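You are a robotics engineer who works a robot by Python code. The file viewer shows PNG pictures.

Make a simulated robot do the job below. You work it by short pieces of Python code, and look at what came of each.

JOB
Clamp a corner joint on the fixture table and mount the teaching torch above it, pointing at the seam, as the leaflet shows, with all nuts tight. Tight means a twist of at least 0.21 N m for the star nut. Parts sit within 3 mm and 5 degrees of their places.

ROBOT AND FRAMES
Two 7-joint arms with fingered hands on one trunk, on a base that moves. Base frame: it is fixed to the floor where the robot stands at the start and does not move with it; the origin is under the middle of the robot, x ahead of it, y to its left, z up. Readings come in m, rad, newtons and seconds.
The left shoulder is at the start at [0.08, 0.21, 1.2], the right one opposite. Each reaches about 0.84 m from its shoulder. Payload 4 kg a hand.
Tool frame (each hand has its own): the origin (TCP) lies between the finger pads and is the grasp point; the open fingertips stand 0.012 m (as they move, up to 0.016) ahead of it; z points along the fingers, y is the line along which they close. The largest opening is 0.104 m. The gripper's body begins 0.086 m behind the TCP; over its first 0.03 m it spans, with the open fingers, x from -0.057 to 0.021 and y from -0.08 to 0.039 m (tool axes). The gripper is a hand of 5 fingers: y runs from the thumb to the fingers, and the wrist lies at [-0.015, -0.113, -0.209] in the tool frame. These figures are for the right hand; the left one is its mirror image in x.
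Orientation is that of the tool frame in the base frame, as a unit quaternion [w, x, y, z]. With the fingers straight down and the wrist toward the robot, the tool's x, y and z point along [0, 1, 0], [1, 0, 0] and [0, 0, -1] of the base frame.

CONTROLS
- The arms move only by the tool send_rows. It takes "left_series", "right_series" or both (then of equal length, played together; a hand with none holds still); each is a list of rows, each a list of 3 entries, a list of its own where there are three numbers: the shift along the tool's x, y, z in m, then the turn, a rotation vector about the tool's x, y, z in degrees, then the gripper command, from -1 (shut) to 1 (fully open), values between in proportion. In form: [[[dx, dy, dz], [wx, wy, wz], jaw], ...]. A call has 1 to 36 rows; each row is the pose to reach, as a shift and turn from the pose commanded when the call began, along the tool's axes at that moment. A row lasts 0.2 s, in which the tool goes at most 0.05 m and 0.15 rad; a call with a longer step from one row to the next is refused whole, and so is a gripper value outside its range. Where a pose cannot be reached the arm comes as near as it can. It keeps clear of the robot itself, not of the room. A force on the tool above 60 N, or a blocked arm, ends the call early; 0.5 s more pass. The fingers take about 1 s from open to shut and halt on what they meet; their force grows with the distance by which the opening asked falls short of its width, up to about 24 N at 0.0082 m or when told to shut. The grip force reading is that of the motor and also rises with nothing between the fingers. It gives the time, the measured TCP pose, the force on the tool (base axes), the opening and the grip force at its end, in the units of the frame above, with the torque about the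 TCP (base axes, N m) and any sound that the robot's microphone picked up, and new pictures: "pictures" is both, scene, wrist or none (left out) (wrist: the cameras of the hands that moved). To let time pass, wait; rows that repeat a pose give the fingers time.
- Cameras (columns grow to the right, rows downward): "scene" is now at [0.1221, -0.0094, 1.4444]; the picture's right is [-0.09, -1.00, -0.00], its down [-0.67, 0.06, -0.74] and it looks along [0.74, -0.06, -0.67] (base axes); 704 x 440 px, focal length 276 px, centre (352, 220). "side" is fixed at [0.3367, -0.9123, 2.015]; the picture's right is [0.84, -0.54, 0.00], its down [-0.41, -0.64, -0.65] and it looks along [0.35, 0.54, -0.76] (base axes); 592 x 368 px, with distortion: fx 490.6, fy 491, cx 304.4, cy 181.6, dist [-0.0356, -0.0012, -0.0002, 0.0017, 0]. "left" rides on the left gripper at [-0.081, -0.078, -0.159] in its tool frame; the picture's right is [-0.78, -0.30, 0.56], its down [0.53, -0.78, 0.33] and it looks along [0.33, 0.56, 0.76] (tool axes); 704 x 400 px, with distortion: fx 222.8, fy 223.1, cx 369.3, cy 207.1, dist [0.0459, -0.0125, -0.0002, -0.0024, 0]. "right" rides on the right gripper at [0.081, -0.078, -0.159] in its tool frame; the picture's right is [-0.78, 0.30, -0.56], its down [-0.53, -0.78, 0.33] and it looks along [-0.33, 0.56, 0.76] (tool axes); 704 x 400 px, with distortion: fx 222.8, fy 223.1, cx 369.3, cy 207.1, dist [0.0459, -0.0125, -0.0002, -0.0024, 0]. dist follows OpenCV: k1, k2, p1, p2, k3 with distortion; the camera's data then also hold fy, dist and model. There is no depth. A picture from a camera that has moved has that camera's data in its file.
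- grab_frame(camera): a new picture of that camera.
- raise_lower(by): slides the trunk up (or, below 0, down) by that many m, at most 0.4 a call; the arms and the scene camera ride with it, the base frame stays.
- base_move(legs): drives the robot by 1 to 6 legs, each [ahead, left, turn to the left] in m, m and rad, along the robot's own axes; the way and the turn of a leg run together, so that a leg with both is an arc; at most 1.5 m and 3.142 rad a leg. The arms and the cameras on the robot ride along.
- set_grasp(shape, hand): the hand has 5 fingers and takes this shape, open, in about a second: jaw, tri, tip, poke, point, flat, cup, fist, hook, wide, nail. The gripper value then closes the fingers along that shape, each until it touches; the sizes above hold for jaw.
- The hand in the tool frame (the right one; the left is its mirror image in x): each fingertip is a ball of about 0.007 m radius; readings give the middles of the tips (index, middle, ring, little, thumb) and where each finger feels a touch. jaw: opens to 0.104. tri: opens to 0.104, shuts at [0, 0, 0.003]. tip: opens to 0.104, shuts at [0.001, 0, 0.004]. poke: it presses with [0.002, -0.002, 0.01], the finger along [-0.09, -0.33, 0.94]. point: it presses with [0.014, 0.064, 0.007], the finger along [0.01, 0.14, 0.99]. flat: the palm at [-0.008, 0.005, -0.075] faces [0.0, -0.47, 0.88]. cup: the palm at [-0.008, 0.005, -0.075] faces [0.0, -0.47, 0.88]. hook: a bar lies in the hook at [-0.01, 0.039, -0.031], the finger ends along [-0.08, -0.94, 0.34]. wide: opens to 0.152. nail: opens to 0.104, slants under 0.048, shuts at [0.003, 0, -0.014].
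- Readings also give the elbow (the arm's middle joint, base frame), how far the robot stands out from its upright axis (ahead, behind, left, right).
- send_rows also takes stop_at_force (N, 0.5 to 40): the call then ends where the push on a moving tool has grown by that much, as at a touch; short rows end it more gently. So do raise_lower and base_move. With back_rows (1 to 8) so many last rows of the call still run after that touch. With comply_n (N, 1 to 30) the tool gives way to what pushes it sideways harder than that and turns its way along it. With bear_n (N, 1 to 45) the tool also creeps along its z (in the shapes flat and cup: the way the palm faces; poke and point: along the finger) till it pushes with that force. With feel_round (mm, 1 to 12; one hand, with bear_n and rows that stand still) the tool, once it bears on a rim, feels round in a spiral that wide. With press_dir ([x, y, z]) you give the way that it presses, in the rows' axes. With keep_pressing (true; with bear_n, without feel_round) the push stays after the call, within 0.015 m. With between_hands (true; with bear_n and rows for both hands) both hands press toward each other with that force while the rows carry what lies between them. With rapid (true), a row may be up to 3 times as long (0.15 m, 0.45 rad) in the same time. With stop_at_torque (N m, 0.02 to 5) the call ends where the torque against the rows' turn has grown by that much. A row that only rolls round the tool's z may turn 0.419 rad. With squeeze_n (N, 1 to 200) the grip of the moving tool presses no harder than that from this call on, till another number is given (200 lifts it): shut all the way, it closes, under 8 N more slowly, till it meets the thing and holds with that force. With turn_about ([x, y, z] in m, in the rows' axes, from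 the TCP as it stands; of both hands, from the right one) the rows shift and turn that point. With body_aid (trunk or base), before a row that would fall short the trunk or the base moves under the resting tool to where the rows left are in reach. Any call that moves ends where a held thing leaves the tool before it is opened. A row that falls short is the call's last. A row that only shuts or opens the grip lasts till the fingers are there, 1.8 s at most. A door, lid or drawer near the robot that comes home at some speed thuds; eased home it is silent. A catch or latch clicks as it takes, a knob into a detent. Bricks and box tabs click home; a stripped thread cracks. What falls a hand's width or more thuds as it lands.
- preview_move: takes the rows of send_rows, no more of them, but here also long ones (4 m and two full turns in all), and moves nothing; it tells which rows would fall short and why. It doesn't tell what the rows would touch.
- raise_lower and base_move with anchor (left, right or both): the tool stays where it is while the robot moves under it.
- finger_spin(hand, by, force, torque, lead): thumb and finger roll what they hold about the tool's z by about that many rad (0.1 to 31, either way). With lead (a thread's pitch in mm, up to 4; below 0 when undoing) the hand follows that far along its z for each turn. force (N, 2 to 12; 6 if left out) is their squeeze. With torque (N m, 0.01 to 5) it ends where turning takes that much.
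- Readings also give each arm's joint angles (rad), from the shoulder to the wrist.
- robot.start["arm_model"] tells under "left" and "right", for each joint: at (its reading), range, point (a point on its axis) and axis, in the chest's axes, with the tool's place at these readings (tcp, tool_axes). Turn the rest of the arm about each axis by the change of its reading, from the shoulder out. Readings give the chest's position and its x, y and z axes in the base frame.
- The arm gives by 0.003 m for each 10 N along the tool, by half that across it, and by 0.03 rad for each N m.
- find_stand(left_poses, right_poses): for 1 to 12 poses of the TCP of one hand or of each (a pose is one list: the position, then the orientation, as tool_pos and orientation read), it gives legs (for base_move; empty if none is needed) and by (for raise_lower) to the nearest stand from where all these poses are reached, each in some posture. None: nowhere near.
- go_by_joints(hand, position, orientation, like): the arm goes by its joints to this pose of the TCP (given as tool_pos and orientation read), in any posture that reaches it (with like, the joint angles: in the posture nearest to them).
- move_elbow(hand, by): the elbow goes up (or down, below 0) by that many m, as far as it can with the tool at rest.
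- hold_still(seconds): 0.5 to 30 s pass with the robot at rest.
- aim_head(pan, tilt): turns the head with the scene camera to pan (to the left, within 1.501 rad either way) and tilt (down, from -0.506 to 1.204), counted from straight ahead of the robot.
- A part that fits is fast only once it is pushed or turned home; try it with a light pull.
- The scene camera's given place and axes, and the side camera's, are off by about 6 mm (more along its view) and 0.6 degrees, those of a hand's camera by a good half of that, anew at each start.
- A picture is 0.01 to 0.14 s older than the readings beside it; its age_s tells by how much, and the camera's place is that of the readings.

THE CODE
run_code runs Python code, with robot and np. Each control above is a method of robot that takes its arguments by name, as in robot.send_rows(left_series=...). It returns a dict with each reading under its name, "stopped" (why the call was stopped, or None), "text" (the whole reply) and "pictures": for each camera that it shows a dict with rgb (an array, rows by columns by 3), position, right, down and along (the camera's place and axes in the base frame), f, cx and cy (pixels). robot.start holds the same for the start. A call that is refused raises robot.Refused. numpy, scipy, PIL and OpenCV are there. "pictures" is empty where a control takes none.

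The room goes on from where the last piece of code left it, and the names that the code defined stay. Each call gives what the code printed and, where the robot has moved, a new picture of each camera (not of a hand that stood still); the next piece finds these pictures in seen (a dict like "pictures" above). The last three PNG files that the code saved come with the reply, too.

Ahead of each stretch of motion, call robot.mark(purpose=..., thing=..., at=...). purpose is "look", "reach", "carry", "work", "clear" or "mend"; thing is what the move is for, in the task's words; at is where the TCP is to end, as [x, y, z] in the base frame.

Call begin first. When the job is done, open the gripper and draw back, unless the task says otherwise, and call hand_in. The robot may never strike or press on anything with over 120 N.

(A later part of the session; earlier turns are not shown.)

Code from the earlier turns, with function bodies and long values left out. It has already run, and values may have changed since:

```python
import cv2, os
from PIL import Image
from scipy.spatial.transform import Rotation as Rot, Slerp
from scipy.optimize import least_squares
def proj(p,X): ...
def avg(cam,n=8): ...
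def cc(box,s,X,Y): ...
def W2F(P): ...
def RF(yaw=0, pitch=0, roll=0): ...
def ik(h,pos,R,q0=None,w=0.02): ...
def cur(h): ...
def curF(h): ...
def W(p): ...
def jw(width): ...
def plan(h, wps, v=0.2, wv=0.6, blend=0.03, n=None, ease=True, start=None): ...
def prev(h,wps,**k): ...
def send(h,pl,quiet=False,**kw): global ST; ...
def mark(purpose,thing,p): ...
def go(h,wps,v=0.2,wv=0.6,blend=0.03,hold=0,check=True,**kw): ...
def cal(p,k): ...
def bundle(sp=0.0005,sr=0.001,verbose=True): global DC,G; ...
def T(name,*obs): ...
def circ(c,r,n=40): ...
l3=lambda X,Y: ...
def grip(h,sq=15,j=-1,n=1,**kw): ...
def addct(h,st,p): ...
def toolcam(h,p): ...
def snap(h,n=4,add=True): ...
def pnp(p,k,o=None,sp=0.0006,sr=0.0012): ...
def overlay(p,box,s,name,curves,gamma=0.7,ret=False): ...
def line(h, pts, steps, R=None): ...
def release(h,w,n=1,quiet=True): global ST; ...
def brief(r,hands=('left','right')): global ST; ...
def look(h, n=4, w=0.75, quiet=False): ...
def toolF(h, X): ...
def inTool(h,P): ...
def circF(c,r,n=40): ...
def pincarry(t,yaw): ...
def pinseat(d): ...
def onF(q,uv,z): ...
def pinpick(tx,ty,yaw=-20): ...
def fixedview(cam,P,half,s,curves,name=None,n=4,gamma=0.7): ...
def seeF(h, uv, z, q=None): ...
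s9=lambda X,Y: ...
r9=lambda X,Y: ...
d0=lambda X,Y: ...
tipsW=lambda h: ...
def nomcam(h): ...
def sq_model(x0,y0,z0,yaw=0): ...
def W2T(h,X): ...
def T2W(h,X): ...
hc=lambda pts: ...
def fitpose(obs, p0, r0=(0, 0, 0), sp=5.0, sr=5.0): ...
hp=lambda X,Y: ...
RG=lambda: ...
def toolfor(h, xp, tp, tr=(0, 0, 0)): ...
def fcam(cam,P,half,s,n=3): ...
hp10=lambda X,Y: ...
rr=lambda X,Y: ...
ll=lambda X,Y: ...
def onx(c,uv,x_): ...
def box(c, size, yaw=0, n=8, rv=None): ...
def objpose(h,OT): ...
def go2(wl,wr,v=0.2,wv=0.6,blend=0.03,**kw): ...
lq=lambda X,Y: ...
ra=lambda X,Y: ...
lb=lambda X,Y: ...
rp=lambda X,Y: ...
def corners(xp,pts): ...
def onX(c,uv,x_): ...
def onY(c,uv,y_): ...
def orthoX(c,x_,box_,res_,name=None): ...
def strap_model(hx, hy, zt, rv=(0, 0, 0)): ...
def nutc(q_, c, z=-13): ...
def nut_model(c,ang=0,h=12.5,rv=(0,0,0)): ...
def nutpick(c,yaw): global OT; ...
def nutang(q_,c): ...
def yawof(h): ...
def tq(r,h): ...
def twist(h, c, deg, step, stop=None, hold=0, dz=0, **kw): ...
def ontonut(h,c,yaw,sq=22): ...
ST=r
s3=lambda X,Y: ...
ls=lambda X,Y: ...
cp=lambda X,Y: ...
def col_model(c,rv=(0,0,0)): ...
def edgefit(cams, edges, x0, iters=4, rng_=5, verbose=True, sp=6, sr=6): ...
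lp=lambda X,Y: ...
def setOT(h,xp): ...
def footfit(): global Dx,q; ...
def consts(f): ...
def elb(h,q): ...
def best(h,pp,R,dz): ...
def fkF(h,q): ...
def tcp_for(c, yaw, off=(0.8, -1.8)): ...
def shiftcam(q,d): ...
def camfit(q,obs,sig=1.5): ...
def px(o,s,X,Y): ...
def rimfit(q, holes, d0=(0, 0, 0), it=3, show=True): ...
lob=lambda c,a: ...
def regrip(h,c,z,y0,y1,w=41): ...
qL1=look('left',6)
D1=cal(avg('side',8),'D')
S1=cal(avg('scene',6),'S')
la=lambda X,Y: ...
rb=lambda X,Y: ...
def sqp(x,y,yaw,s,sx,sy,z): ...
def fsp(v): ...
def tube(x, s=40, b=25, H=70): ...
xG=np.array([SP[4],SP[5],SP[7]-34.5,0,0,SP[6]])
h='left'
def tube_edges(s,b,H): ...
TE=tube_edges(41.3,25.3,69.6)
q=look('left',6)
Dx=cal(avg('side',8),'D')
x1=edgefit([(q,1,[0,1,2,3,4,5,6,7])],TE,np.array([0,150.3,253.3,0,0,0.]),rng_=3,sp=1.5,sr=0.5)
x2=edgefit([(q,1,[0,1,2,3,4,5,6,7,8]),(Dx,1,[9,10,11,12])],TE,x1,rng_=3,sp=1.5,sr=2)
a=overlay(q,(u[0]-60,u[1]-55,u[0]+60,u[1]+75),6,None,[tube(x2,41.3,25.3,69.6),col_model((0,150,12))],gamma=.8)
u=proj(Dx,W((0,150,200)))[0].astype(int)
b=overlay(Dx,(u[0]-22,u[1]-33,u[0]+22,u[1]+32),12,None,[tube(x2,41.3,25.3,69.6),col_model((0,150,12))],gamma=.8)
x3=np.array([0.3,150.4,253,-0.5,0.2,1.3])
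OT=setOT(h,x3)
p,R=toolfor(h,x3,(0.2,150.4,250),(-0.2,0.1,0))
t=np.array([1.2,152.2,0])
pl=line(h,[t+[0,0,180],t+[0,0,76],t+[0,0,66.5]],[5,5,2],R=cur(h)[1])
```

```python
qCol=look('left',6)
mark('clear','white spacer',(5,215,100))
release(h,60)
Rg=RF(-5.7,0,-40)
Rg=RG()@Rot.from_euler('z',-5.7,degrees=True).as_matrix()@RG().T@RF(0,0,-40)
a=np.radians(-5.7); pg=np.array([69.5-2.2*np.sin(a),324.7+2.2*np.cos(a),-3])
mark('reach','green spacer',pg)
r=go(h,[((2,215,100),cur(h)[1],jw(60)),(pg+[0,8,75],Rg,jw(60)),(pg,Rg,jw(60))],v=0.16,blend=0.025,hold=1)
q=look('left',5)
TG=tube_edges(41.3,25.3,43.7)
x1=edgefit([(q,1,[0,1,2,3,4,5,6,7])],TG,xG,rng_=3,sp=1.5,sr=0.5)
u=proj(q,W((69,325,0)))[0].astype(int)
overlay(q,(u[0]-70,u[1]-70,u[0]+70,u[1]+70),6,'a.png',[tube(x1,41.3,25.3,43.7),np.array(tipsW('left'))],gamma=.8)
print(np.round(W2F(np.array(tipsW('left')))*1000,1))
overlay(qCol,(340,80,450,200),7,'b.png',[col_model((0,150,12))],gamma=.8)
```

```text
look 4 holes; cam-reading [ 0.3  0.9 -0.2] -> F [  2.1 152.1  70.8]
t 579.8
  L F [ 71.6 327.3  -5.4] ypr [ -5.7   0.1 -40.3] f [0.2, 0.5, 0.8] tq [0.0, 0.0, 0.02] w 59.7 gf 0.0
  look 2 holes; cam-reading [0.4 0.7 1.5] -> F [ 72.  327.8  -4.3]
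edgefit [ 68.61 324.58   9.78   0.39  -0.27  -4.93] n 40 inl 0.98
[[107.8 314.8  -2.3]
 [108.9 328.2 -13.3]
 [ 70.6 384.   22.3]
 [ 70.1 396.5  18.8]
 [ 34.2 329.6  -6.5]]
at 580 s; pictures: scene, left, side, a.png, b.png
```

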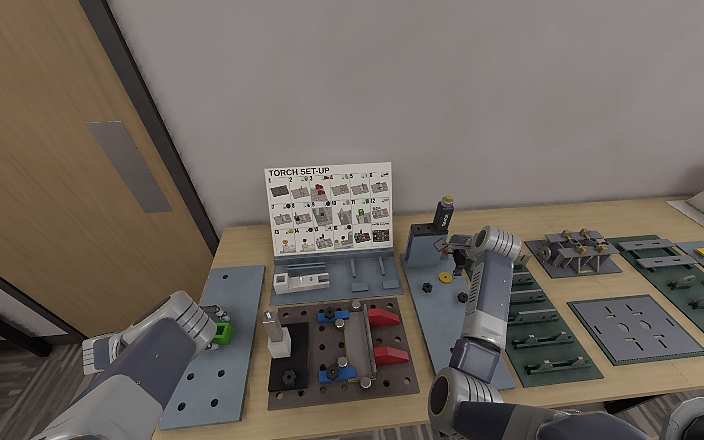

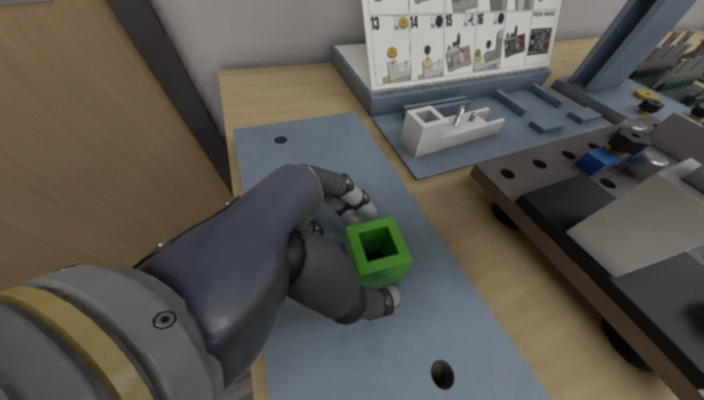

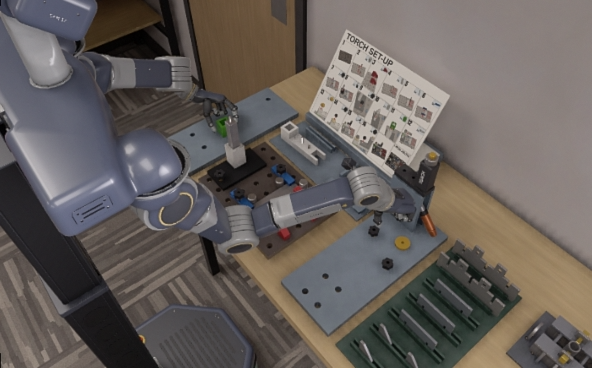

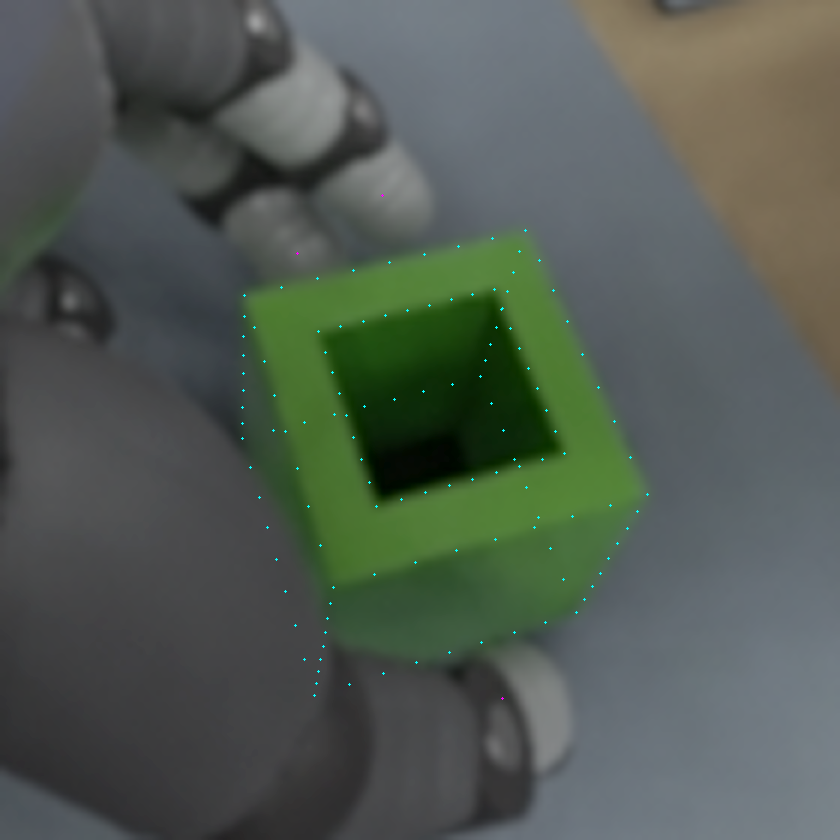

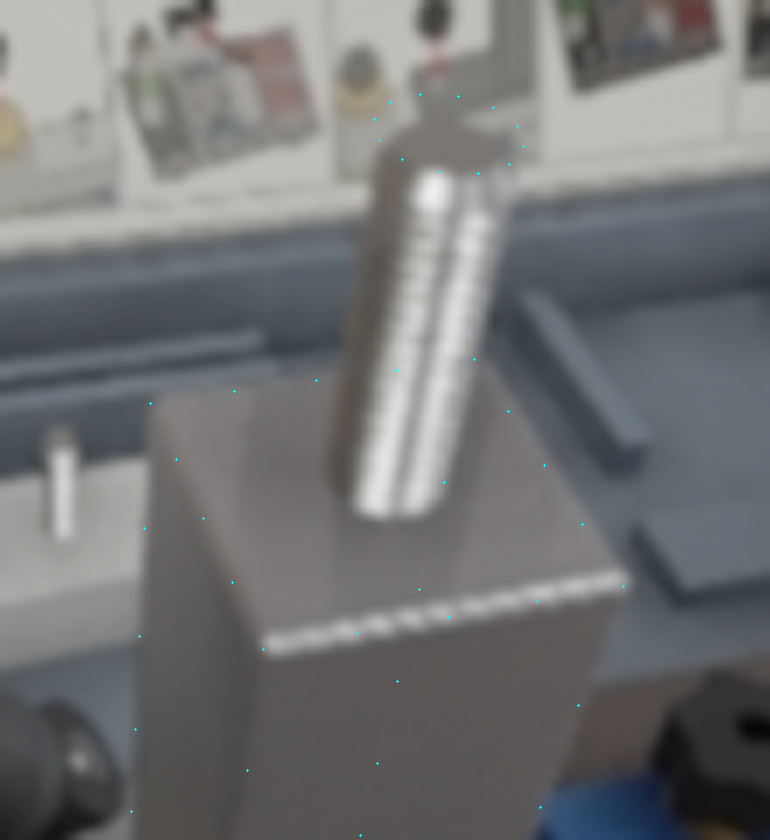

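```python
grip(h,16)
q=look('left',6)
x1=edgefit([(q,1,[0,1,2,3,4,5,6,7])],TG,x1,rng_=3,sp=1.5,sr=0.5)
x1[3:5]=0
OT=setOT(h,x1)
p,R=toolfor(h,x1,(0,150,182+43.7),(0,0,0)); print(p)
c=curF(h); R0=cur(h)[1]
mark('carry','green spacer',(p[0],p[1],112))
wps=[((c[0],c[1],c[2]+60),R0,-1),((25,270,215),R,-1),((p[0],p[1]+40,255),R,-1),((p[0],p[1],252),R,-1),((p[0],p[1],p[2]),R,-1)]
r=go(h,wps,v=0.18,blend=0.02,hold=1)
q=look('left',6); Dx=cal(avg('side',8),'D')
xo=objpose(h,OT); print(xo)
x1=edgefit([(q,1,[0,1,2,3,4,5,6,7])],TG,xo,rng_=3,sp=1.5,sr=0.5)
x2=edgefit([(q,1,[0,1,2,3,4,5,6,7,8]),(Dx,1,[9,10,11,12])],TG,x1,rng_=3,sp=1.5,sr=2)
print(corners(x2,[(0,0,-43.7)]))
u=proj(q,W((0,150,200)))[0].astype(int)
a=overlay(q,(u[0]-60,u[1]-55,u[0]+60,u[1]+75),6,None,[tube(x2,41.3,25.3,43.7),col_model((0,150,12))],gamma=.8)
u=proj(Dx,W((0,150,200)))[0].astype(int)
b=overlay(Dx,(u[0]-22,u[1]-33,u[0]+22,u[1]+32),12,None,[tube(x2,41.3,25.3,43.7),col_model((0,150,12))],gamma=.8)
Image.fromarray(np.hstack([a,b])).save('a.png')
```

```text
t 582.1
  L F [ 71.8 327.5  -5.3] ypr [ -5.7   0.1 -40.3] f [-0.6, 0.1, -0.2] tq [0.05, 0.01, -0.02] w 35.4 gf 15.5
  > left_touch: [[-0.009, 0.0198, 0.0042], [0.0087, 0.0206, 0.0041], -, -, [-0.0002, -0.0218, 0.0033]]
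  tips [[-9.5, 23.7, 3.7], [9.3, 23.5, 3.7], [0.0, -26.4, 2.4]]
  look 3 holes; cam-reading [0.3 0.9 1.4] -> F [ 72.1 328.1  -4.2]
edgefit [ 69.12 324.41   9.65   0.61  -0.29  -5.53] n 40 inl 0.98
[  2.5777 153.974  211.81  ]
t 586.0
  L F [  0.9 151.6 212.2] ypr [ -0.6   0.4 -40.2] f [-0.8, 0.4, -1.4] tq [-0.02, 0.02, 0.01] w 35.4 gf 16.0
  > left_touch: [[-0.0077, 0.0203, 0.0033], [0.0088, 0.0193, 0.0033], -, -, [0.0001, -0.0221, 0.0026]]
  look 7 holes; cam-reading [-0.4  1.8 -0.9] -> F [  0.8 152.9 211.5]
[ -1.9021 148.9638 225.3958   0.0725  -0.2772  -0.2798]
edgefit [ -2.3  149.55 225.72   0.15  -0.13  -0.43] n 39 inl 0.91
edgefit [ -1.71 149.23 224.4   -0.86  -0.52  -0.65] n 70 inl 0.87
[[ -1.317  148.5768 180.7115]]
at 586 s; pictures: scene, left, side, a.png
```

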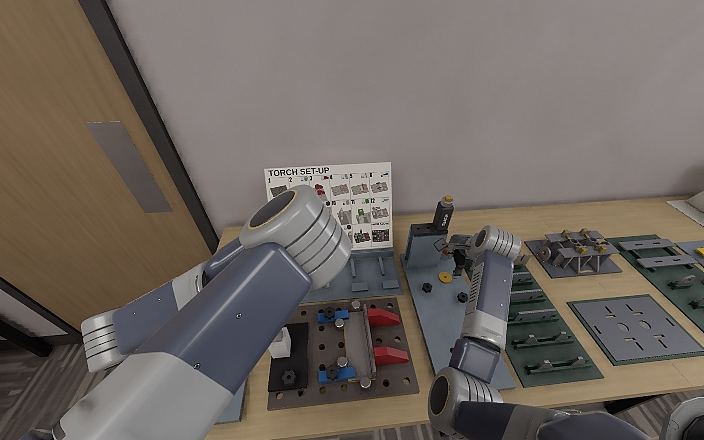

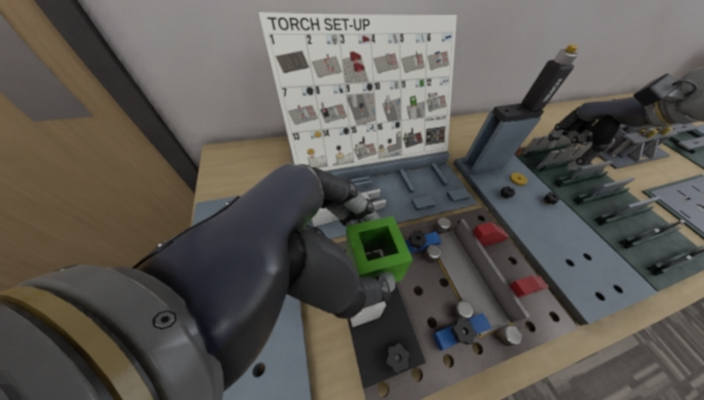

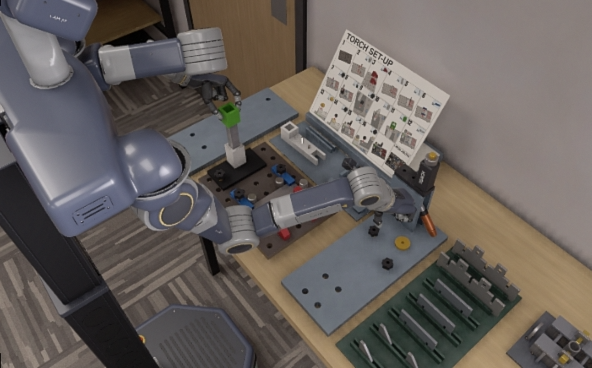

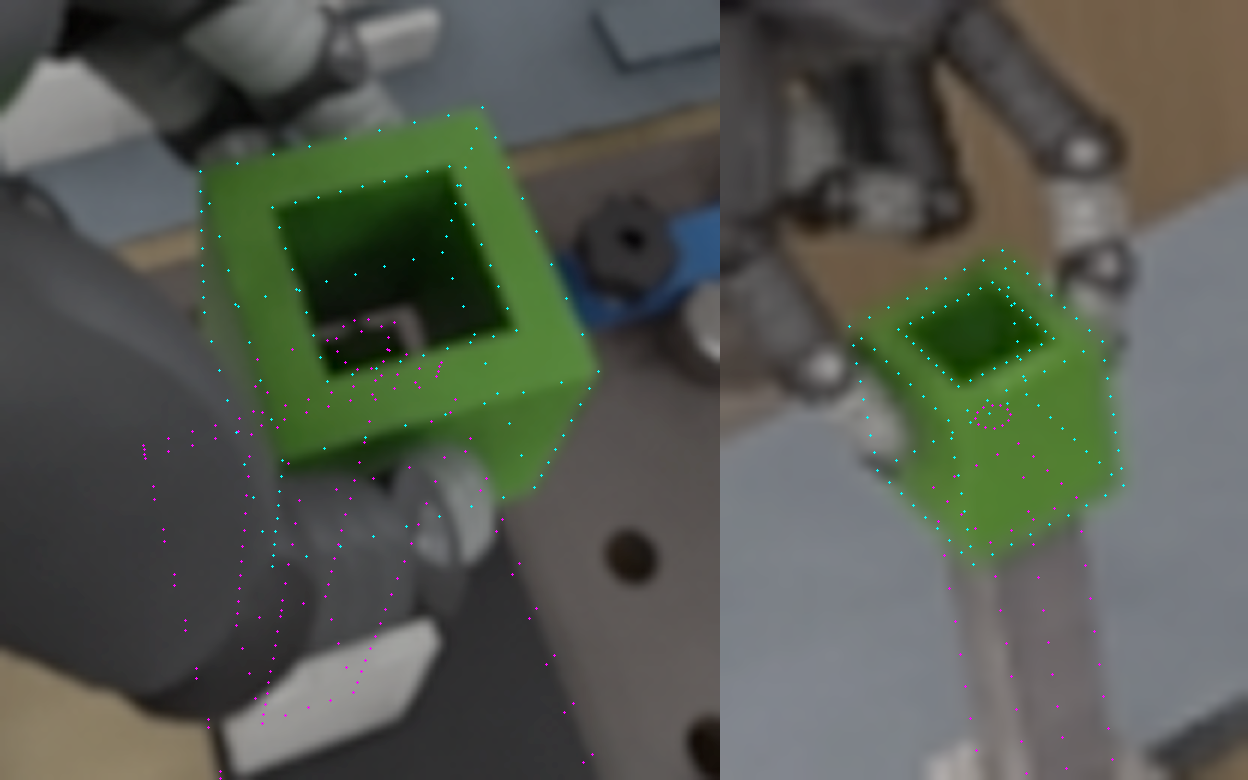

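```python
x3=np.array([-2.0,149.3,225,-0.3,-0.3,-0.5]); OT=setOT(h,x3)
p,R=toolfor(h,x3,(0.3,150.3,222.5),(0,0,0))
pl=line(h,[p,p+[0,0,-9],p+[0,0,-25]],[1.2,1.5,3],R=R)
r=send(h,pl,stop_at_force=3.5)
print(objpose(h,OT))
if not r['stopped']:
    t=np.array([p[0],p[1],0])
    pl=line(h,[t+[0,0,119],t+[0,0,108.5]],[5,2],R=R); print(len(pl))
    r=send(h,pl,stop_at_force=5)
    print(objpose(h,OT))
```

```text
t 589.4
  L F [  3.4 152.6 183.4] ypr [ -0.1  -0.1 -39.7] f [-1.4, 0.0, -0.3] tq [-0.01, 0.03, -0.01] w 35.4 gf 16.1
  > left_touch: [[-0.0088, 0.0205, 0.0038], [0.0089, 0.0193, 0.0044], -, -, [0.0, -0.0219, 0.0032]]
[  0.8069 148.823  196.8553   0.2049   0.2015  -0.0367]
19
t 593.7 STOP: stopped in row 19 (left hand): the force on the tool changed by as much as was asked; the commanded pose now l
  L F [  3.2 153.4 114.2] ypr [ -0.   -0.2 -39.7] f [0.0, -2.4, 0.6] tq [-0.05, 0.01, -0.05] w 35.1 gf 16.4
  > left_touch: [[-0.0087, 0.019, 0.0039], [0.0096, 0.0184, 0.0031], -, -, [-0.0001, -0.0227, 0.0027]]
[  0.6069 149.6531 127.6584   0.1789   0.2307   0.0434]
at 594 s; pictures: scene, left, side
```

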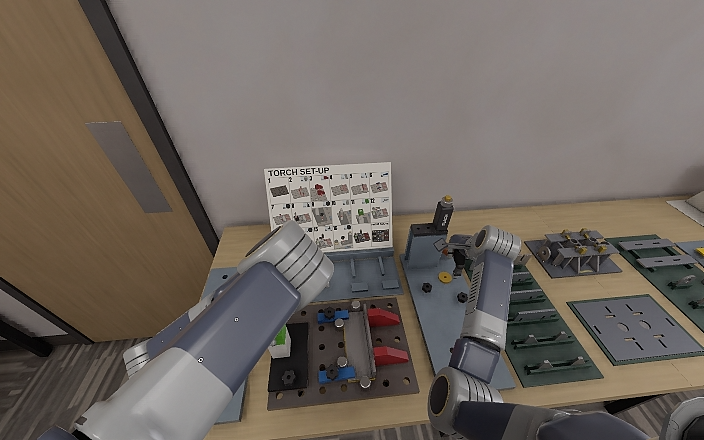

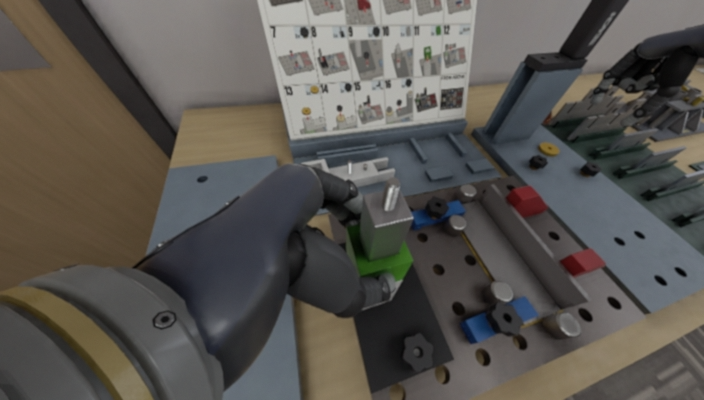

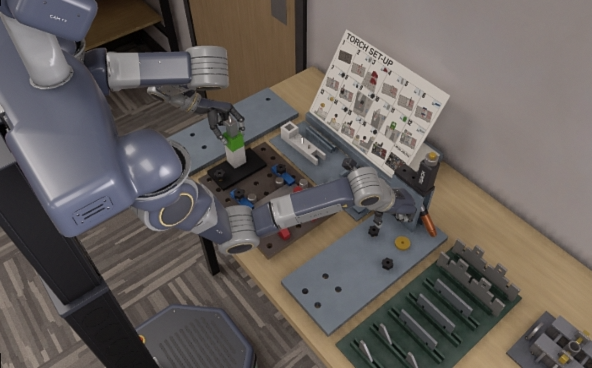

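```python
qG=look('left',6)
def zoom(cam,P,half,s,name=None,curves=(),gamma=1.0):
    u=proj(cam,W(P))[0].astype(int); hh,ww=cam['rgb'].shape[:2]
    bx=(max(0,u[0]-half[0]),max(0,u[1]-half[1]),min(ww,u[0]+half[0]),min(hh,u[1]+half[1])); print('box',bx,'s',s)
    return overlay(cam,bx,s,name,list(curves),gamma)
zoom(qL1,(226,105,-25),(60,32),11,'a.png',gamma=1.3)
zoom(S1,(226,105,-25),(40,22),16,'b.png',gamma=1.3)
zoom(D1,(226,105,-25),(32,30),16,'c.png',gamma=1.3)
```

```text
look 6 holes; cam-reading [-0.5  1.1 -0.5] -> F [  2.9 154.3 113.8]
box (np.int64(430), np.int64(129), np.int64(550), np.int64(193)) s 11
box (np.int64(264), np.int64(259), np.int64(344), np.int64(303)) s 16
box (np.int64(270), np.int64(114), np.int64(334), np.int64(174)) s 16
at 594 s; pictures: a.png, b.png, c.png
```

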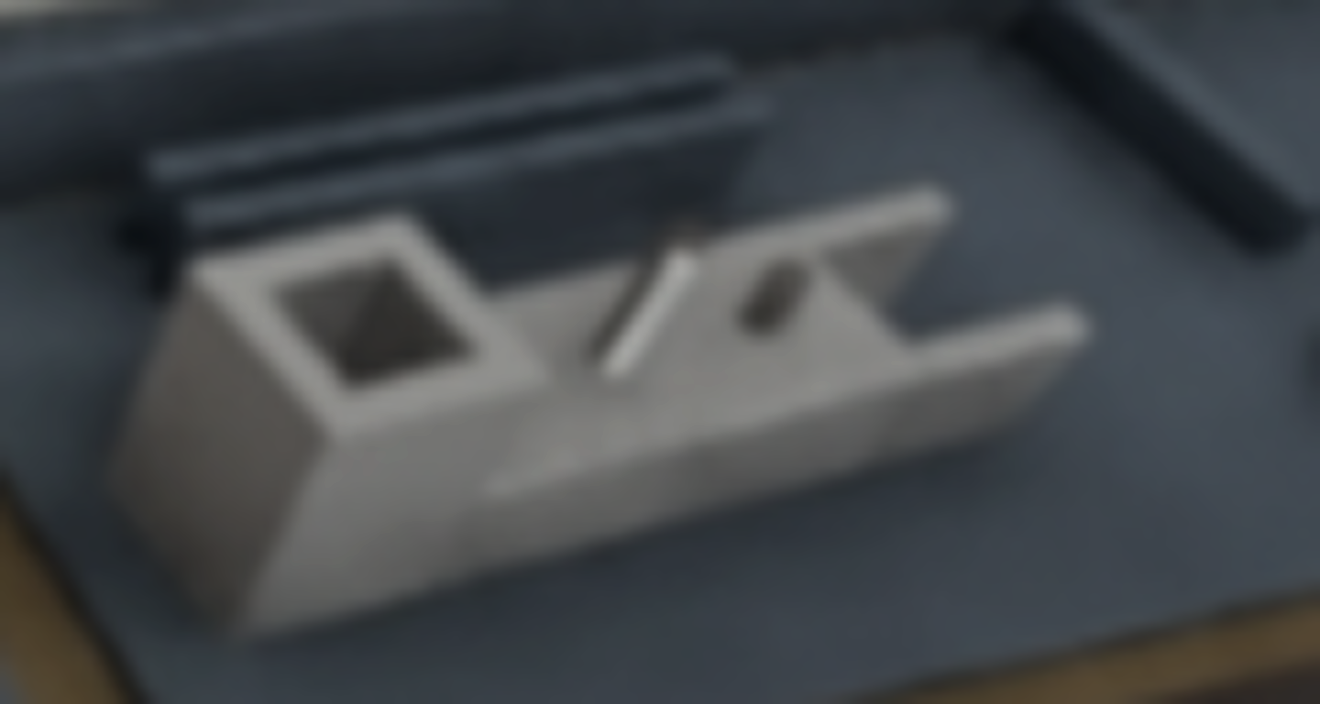

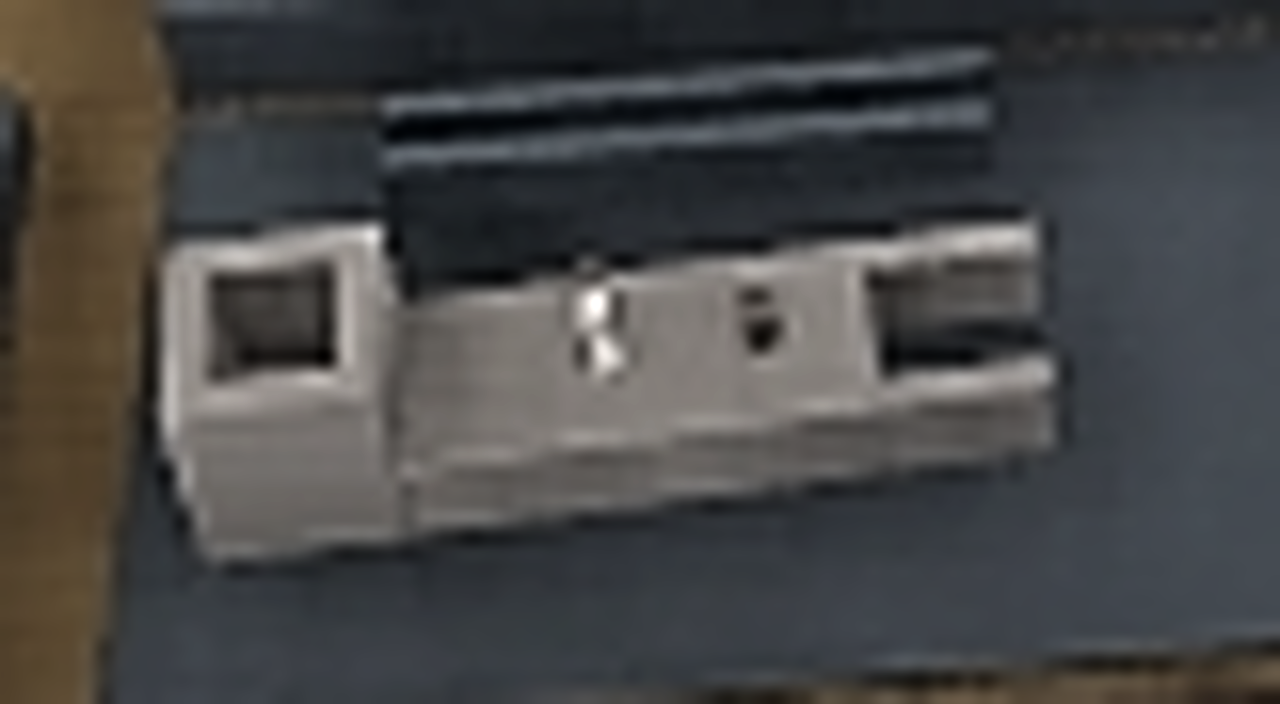

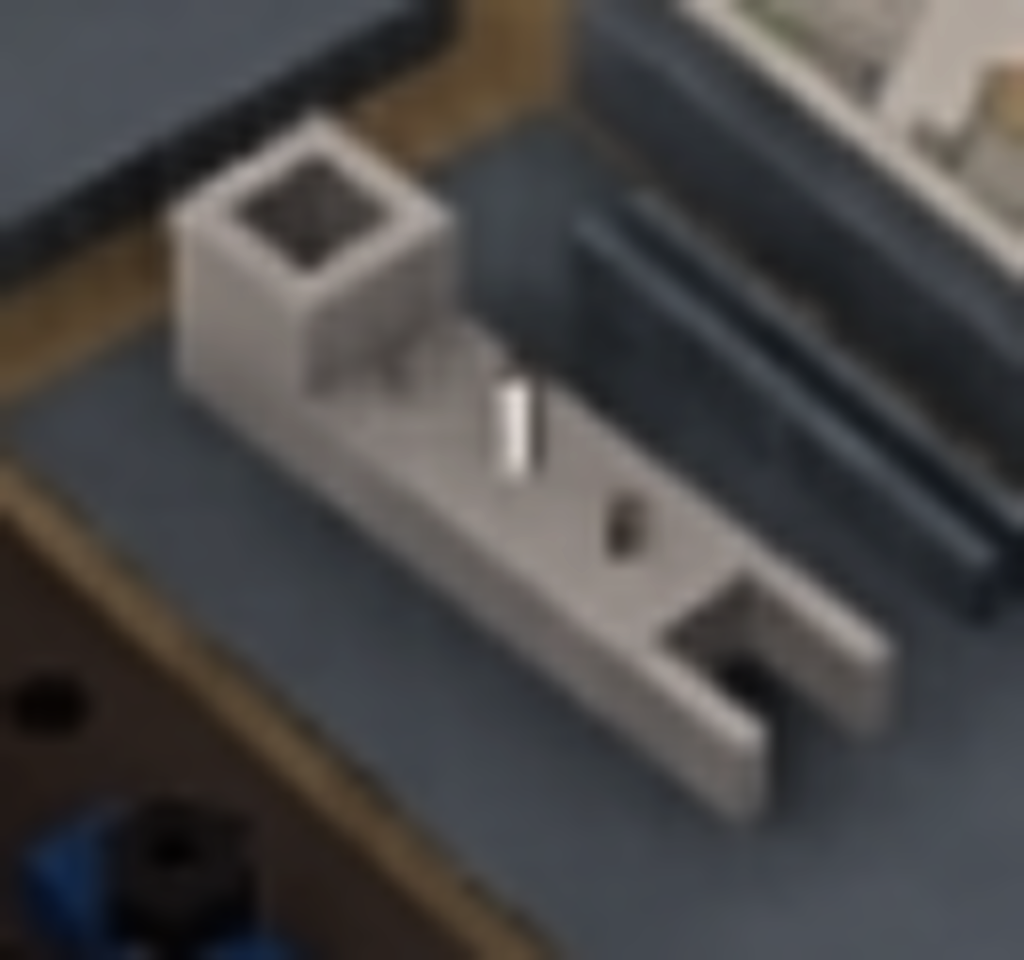

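```python
A=lambda X,Y:cc((430,129),11,X,Y); B=lambda X,Y:cc((264,259),16,X,Y); C=lambda X,Y:cc((270,114),16,X,Y)
def farm(v):
    x,y,a,s,zs,zb,L,Ln,wi,Ls,zst,Lp,zp,b=v[:14]; z0=-51
    cs={'A':shiftcam(qL1,v[14:17]),'B':shiftcam(S1,v[17:20]),'C':shiftcam(D1,v[20:23])}; fs={'A':A,'B':B,'C':C}
    a=np.radians(a); P=lambda u,w,z:(x+u*np.cos(a)-w*np.sin(a),y+u*np.sin(a)+w*np.cos(a),z); k=s/2; m=b/2
    O=[('A',P(k,k,zs),(190,268)),('A',P(k,-k,zs),(408,212)),('A',P(-k,-k,zs),(553,383)),('A',P(-k,k,zs),(333,432)),
       ('A',P(m,m,zs),(270,290)),('A',P(m,-m,zs),(395,257)),('A',P(-m,-m,zs),(478,347)),('A',P(-m,m,zs),(345,390)),
       ('A',P(-k,k,z0),(235,638)),('A',P(k,k,z0),(108,490)),('A',P(k,-L,zb),(938,185)),('A',P(-k,-L,zb),(1092,332)),('A',P(wi,-Ln,zb),(810,255)),('A',P(-wi,-Ln,zb),(910,348)),
       ('A',P(0,-Ls,zb),(608,362)),('A',P(0,-Ls,zst),(683,235)),('A',P(0,-Lp,zb),(760,318)),('A',P(0,-Lp,zp),(790,270)),
       ('B',P(k,k,zs),(163,245)),('B',P(k,-k,zs),(385,225)),('B',P(-k,-k,zs),(395,398)),('B',P(-k,k,zs),(162,425)),('B',P(k,-L,zb),(1038,220)),('B',P(-k,-L,zb),(1056,385)),('B',P(wi,-Ln,zb),(868,272)),('B',P(-wi,-Ln,zb),(882,380)),('B',P(-k,k,z0),(212,562)),('B',P(-k,-L,z0),(1056,448)),('B',P(0,-Ls,zb),(598,362)),('B',P(0,-Ls,zst),(592,268)),('B',P(0,-Lp,zb),(762,338)),('B',P(0,-Lp,zp),(755,297)),
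       ('C',P(-k,k,zs),(168,212)),('C',P(k,k,zs),(318,112)),('C',P(k,-k,zs),(455,215)),('C',P(-k,-k,zs),(305,312)),('C',P(-k,k,z0),(182,380)),('C',P(k,-L,zb),(897,655)),('C',P(-k,-L,zb),(742,752)),('C',P(-k,-L,z0),(742,828)),('C',P(wi,-Ln,zb),(750,572)),('C',P(-wi,-Ln,zb),(660,635)),('C',P(0,-Ls,zb),(518,470)),('C',P(0,-Ls,zst),(518,365)),('C',P(0,-Lp,zb),(623,545)),('C',P(0,-Lp,zp),(625,503))]
    return np.r_[np.concatenate([(proj(cs[c],W(p))[0]-fs[c](*uv))/0.5 for c,p,uv in O]),v[14:]/0.8]
s=least_squares(farm,np.r_[226,175,1,41.3,0.6,-28,157,120,14,62,-1,93,-18,25,np.zeros(9)],loss='soft_l1'); AR=s.x
print(dict(zip('x y yaw s zs zb L Ln wi Ls zst Lp zp b'.split(),np.round(AR[:14],1)))); print(np.round(AR[14:],1), np.std(s.fun)*0.5)
print(T('rack near L',(qL1,A(185,215)),(S1,B(385,160)),(D1,C(578,228))))
print(T('rack near R',(qL1,A(772,112)),(S1,B(990,120)),(D1,C(980,568))))
```

```text
{'x': np.float64(226.4), 'y': np.float64(176.0), 'yaw': np.float64(3.1), 's': np.float64(41.3), 'zs': np.float64(-0.9), 'zb': np.float64(-27.2), 'L': np.float64(151.5), 'Ln': np.float64(116.6), 'wi': np.float64(13.2), 'Ls': np.float64(61.5), 'zst': np.float64(0.8), 'Lp': np.float64(93.7), 'zp': np.float64(-14.9), 'b': np.float64(24.2)}
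[ 0.1  0.6 -0.4 -0.2 -0.1 -0.2  0.1 -0.5 -0.3] 0.3001760926311875
rack near L [287.8 164.1 -31.2]  res [ 0.3  0.4 -0.2  0.2  0.3 -0.3]
[287.8181 164.0562 -31.1724]
rack near R [286.3  35.3 -31. ]  res [ 0.2  0.2 -0.2 -0.   0.2 -0.1]
[286.2817  35.2791 -31.048 ]
at 594 s; pictures: none, as the robot has not moved
```

```python
def RZ(yaw,roll=0,pitch=0):
    return RG()@Rot.from_euler('z',yaw,degrees=True).as_matrix()@RG().T@RF(0,pitch,roll)
def segd(a,b,c,d):
    t=np.linspace(0,1,40); P=a+t[:,None]*(b-a); Q=c+t[:,None]*(d-c)
    return np.min(np.linalg.norm(P[:,None]-Q[None],axis=2))
def clear(h,wps,obs=[((0,150,0),(0,150,197))],q0=None,**k):
    pl=plan(h,wps,**k); q_=np.array(ST[h+'_joint angles']) if q0 is None else np.array(q0)
    for i,p in enumerate(pl):
        q_,e=ik(h,p[0],p[1],q_); E,Wr=elb(h,q_); tc=W2F(p[0])*1000
        if i%2==0 or i==len(pl)-1: print(i,np.round(tc),'elb',E,'wr',Wr,'q6',round(q_[5],2),'d',[round(segd(E,Wr,np.array(a,float),np.array(b,float))) for a,b in obs],round(e,4))
    return q_
ay=np.radians(AR[2]); pa=np.array([AR[0]+52*np.sin(ay)+1.2,AR[1]-52*np.cos(ay)-1,-34]); print(pa)
Ra_=RZ(3.1,12)
wps=[((3,215,135),cur(h)[1],jw(60)),((130,235,140),RZ(2,-18),jw(60)),(pa+[0,0,95],Ra_,jw(60)),(pa,Ra_,jw(60))]
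clear(h,wps,v=0.18)
prev(h,wps,v=0.18)
```

```text
[230.4473 123.026  -34.    ]
0 [  3. 159. 116.] elb [-87.  67. 449.] wr [-110.  305.  267.] q6 -1.59 d [182] 0.0
2 [  3. 196. 128.] elb [-76.  92. 444.] wr [-110.  341.  280.] q6 -1.67 d [199] 0.0
4 [ 41. 221. 136.] elb [-77.  87. 454.] wr [-73. 347. 303.] q6 -1.55 d [205] 0.0
6 [111. 231. 139.] elb [-89.  62. 462.] wr [ -5. 318. 328.] q6 -1.25 d [196] 0.0
8 [161. 201. 116.] elb [-115.   24.  449.] wr [ 46. 243. 320.] q6 -0.89 d [156] 0.0
10 [203. 154.  83.] elb [-138.    4.  424.] wr [ 90. 150. 293.] q6 -0.54 d [129] 0.0
12 [230. 123.  36.] elb [-151.   19.  359.] wr [119.  88. 244.] q6 -0.5 d [121] 0.0
14 [230. 123. -25.] elb [-147.   56.  319.] wr [119.  88. 182.] q6 -0.45 d [84] 0.0
15 [230. 123. -34.] elb [-146.   63.  314.] wr [119.  88. 174.] q6 -0.45 d [80] 0.0
16 every row is in reach
left fingertips at the last pose, as now bent (base frame): [[0.978, 0.042, 0.866], [0.975, 0.059, 0.87], [0.947, 0.056, 0.941], [0.943, 0.066, 0.947], [0.925, 0.042, 0.868]]
at 594 s; pictures: scene, side
```

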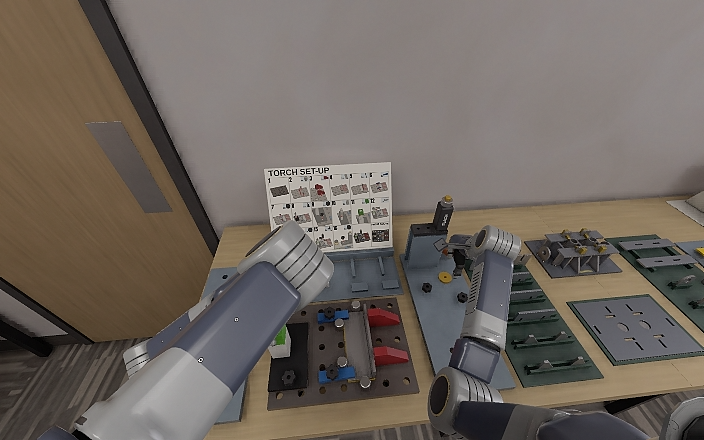

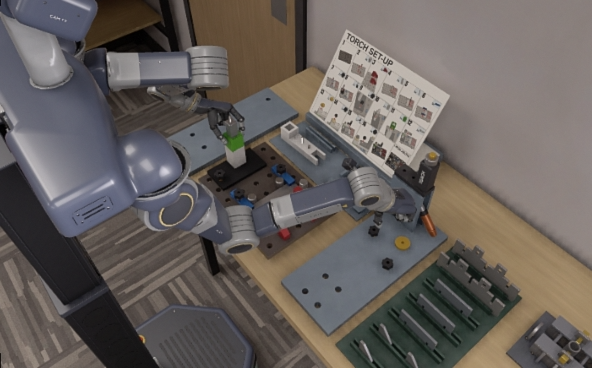

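```python
mark('clear','green spacer',(3,215,135))
release(h,60)
mark('reach','white arm',pa)
r=go(h,wps[:3]+[(pa+[0,0,60],Ra_,jw(60))],v=0.18,hold=1)
E,Wr=elb(h,ST['left_joint angles']); print(E,Wr,ST['left_joint angles'])
clear(h,[(pa,Ra_,jw(60))],v=0.1)
AL=dict(s=41.3,H=50,hb=23.8,L=151.5,Ln=116.6,wi=13.2,Ls=61.5,hs=28,Lp=93.7,hp=12.3,b=25)
def arm_edges(A):
    # origin: socket centre at the arm's underside
    k=A['s']/2; m=A['b']/2; H=A['H']; hb=A['hb']; L=A['L']; Ln=A['Ln']; wi=A['wi']
    return [((k,k,H),(k,-k,H)),((k,-k,H),(-k,-k,H)),((-k,-k,H),(-k,k,H)),((-k,k,H),(k,k,H)),      #0-3 socket top
            ((m,m,H),(m,-m,H)),((m,-m,H),(-m,-m,H)),((-m,-m,H),(-m,m,H)),((-m,m,H),(m,m,H)),      #4-7 bore
            ((k,-k-2,hb),(k,-L,hb)),((-k,-k-2,hb),(-k,-L,hb)),((-k,k,0),(-k,-L,0)),               #8,9 top sides, 10 near bottom
            ((wi,-Ln,hb),(-wi,-Ln,hb)),((wi,-Ln,hb),(wi,-L,hb)),((-wi,-Ln,hb),(-wi,-L,hb)),       #11-13 notch
            ((-k,-L,hb),(-k,-L,0)),((k,-L,hb),(k,-L,0)),((-k,k,H),(-k,k,0)),((k,k,H),(k,k,0)),((k,-k,H),(k,-k,hb)),((-k,-k,H),(-k,-k,hb)), #14-19
            ((-k,-L,hb),(-wi,-L,hb)),((k,-L,hb),(wi,-L,hb)),((wi,-L,0),(wi,-Ln,0)),((-k,-L,0),(-wi,-L,0)),((k,-L,0),(wi,-L,0))]
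AE=arm_edges(AL)
def wire(E,x,step=4,extra=()):
    Rm=Rot.from_rotvec(np.radians(x[3:6])).as_matrix(); P=[]
    for a,b in E:
        a=np.array(a,float); b=np.array(b,float); n=max(2,int(np.linalg.norm(b-a)/step)+1)
        P+=[a+(b-a)*t for t in np.linspace(0,1,n)]
    for (cx,cy,cz,rad) in extra: P+=[np.array([cx+rad*np.cos(t),cy+rad*np.sin(t),cz]) for t in np.linspace(0,6.28,13)]
    return np.array([W(np.array(x[:3])+Rm@p) for p in P])
def armw(x): return wire(AE,x,extra=[(0,-AL['Ls'],AL['hb'],4),(0,-AL['Ls'],AL['hb']+AL['hs'],4),(0,-AL['Lp'],AL['hb'],3.5),(0,-AL['Lp'],AL['hb']+AL['hp'],3.5)])
xA=np.array([226.4,176,-51,0,0,3.1])
qA=look('left',6)
zoom(qA,(228,105,-25),(85,70),6,'a.png',[armw(xA),np.array(tipsW('left'))],gamma=1.0)
```

```text
t 599.3
  L F [233.6 122.1  28.5] ypr [ 3.1  0.3 11.9] f [-0.5, 0.2, 0.4] tq [-0.05, -0.01, 0.0] w 61.2 gf 0.1
[-143.   21.  369.] [118.  90. 237.] [-0.675, 1.173, 1.836, 0.778, -1.655, -0.44, -0.049]
0 [233. 122.  25.] elb [-143.   26.  364.] wr [121.  88. 232.] q6 -0.45 d [117] 0.0
2 [232. 123.  -3.] elb [-143.   40.  344.] wr [120.  88. 205.] q6 -0.43 d [100] 0.0
4 [231. 123. -30.] elb [-142.   59.  324.] wr [119.  88. 177.] q6 -0.43 d [83] 0.0
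5 [230. 123. -34.] elb [-142.   62.  322.] wr [119.  88. 174.] q6 -0.43 d [81] 0.0
  look 0 holes; cam-reading [-0.   0.2 -0.3] -> F [233.6 122.2  28.3]
box (np.int64(338), np.int64(180), np.int64(508), np.int64(320)) s 6
at 599 s; pictures: scene, left, side, a.png
```

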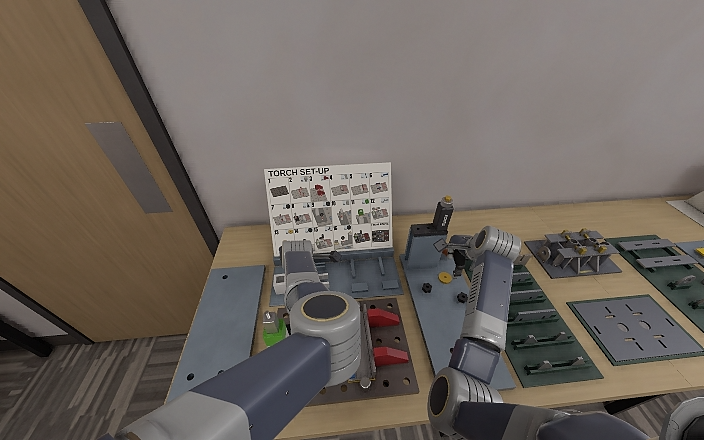

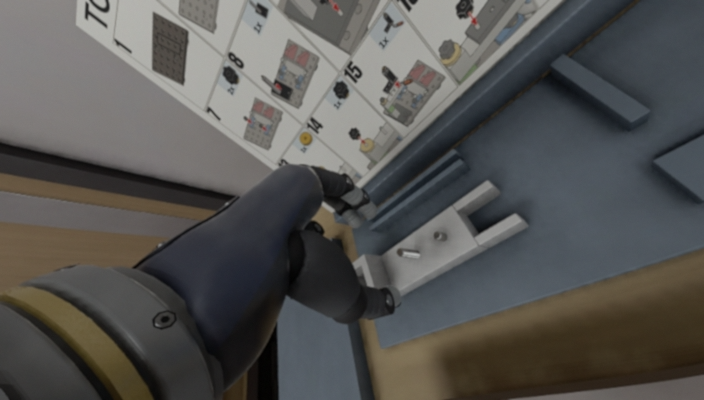

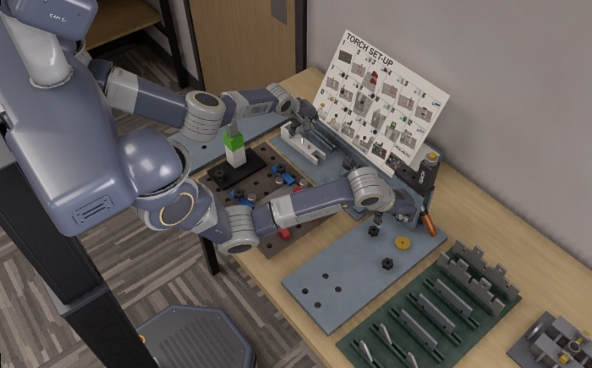

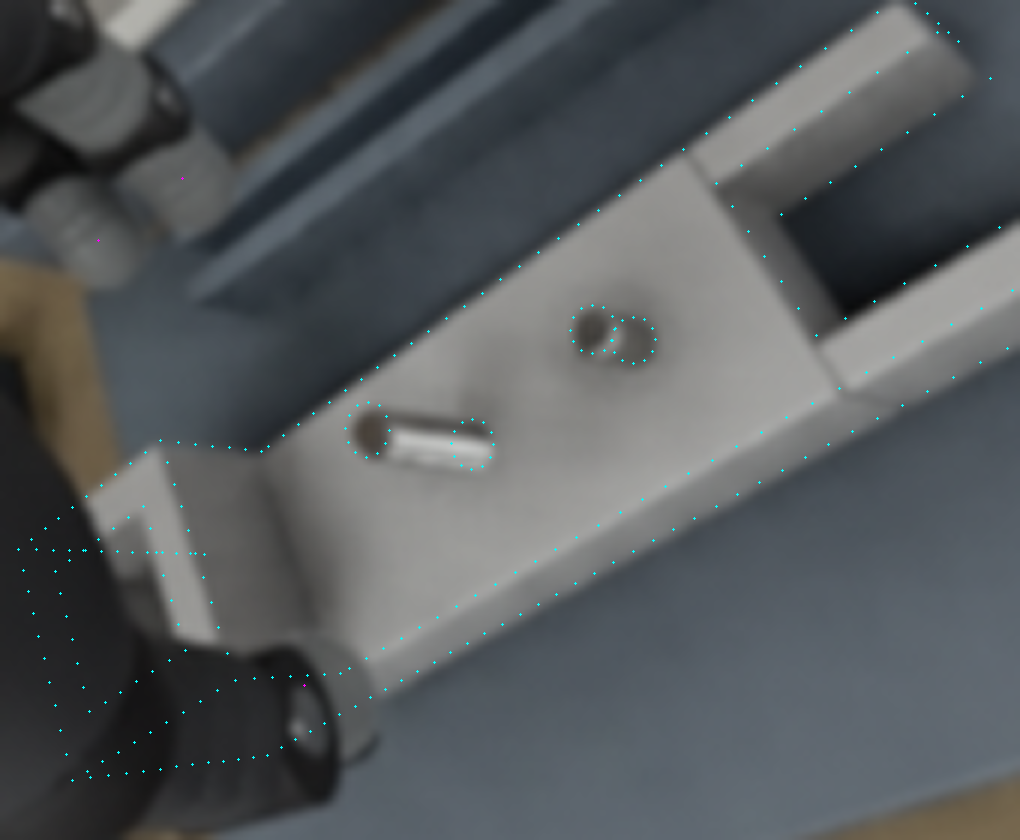

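```python
E_=lambda X,Y:cc((338,180),6,X,Y)
uvs=[E_(*p) for p in [(158,447),(143,512),(686,150),(716,188),(818,350),(843,391),(897,3),(920,33),(974,72),(781,217),(262,454)]]
zs=[-1,-1,-27.2,-27.2,-27.2,-27.2,-27.2,-27.2,-51,-51,-27.2]
Rm=Rot.from_euler('z',3.1,degrees=True).as_matrix()
for uv,z in zip(uvs,zs):
    P=np.array(onF(qA,[uv],z)).ravel()[:3]; print(np.round(Rm.T@(np.r_[P[:2],z]-xA[:3]),1))
for uv,z in [(E_(374,435),0.8),(E_(473,447),-27.2),(E_(594,330),-14.9),(E_(634,340),-27.2)]:
    P=np.array(onF(qA,[uv],z)).ravel()[:3]; print(np.round(Rm.T@(np.r_[P[:2],z]-xA[:3]),1))
im=qA['rgb']; 
c=cv2.resize(im[0:200,280:580],None,fx=4,fy=4,interpolation=cv2.INTER_CUBIC)
M=cv2.getRotationMatrix2D((600,400),-45,1); M[:,2]+=[100,150]
Image.fromarray(cv2.warpAffine(c,M,(1400,1000))).save('a.png')
```

```text
[ 19.9 -19.7  50. ]
[ 11.7 -12.   50. ]
[  20.4 -115.5   23.8]
[  12.6 -116.1   23.8]
[ -15.  -115.7   23.8]
[ -21.2 -115.5   23.8]
[  20.1 -150.1   23.8]
[  14.5 -149.9   23.8]
[  15.4 -150.4    0. ]
[  12.9 -116.3    0. ]
[ 20.1 -20.6  23.8]
[ -1.3 -62.2  51.8]
[ -0.4 -61.4  23.8]
[ -0.2 -93.8  36.1]
[ -0.  -93.8  23.8]
at 599 s; pictures: a.png
```

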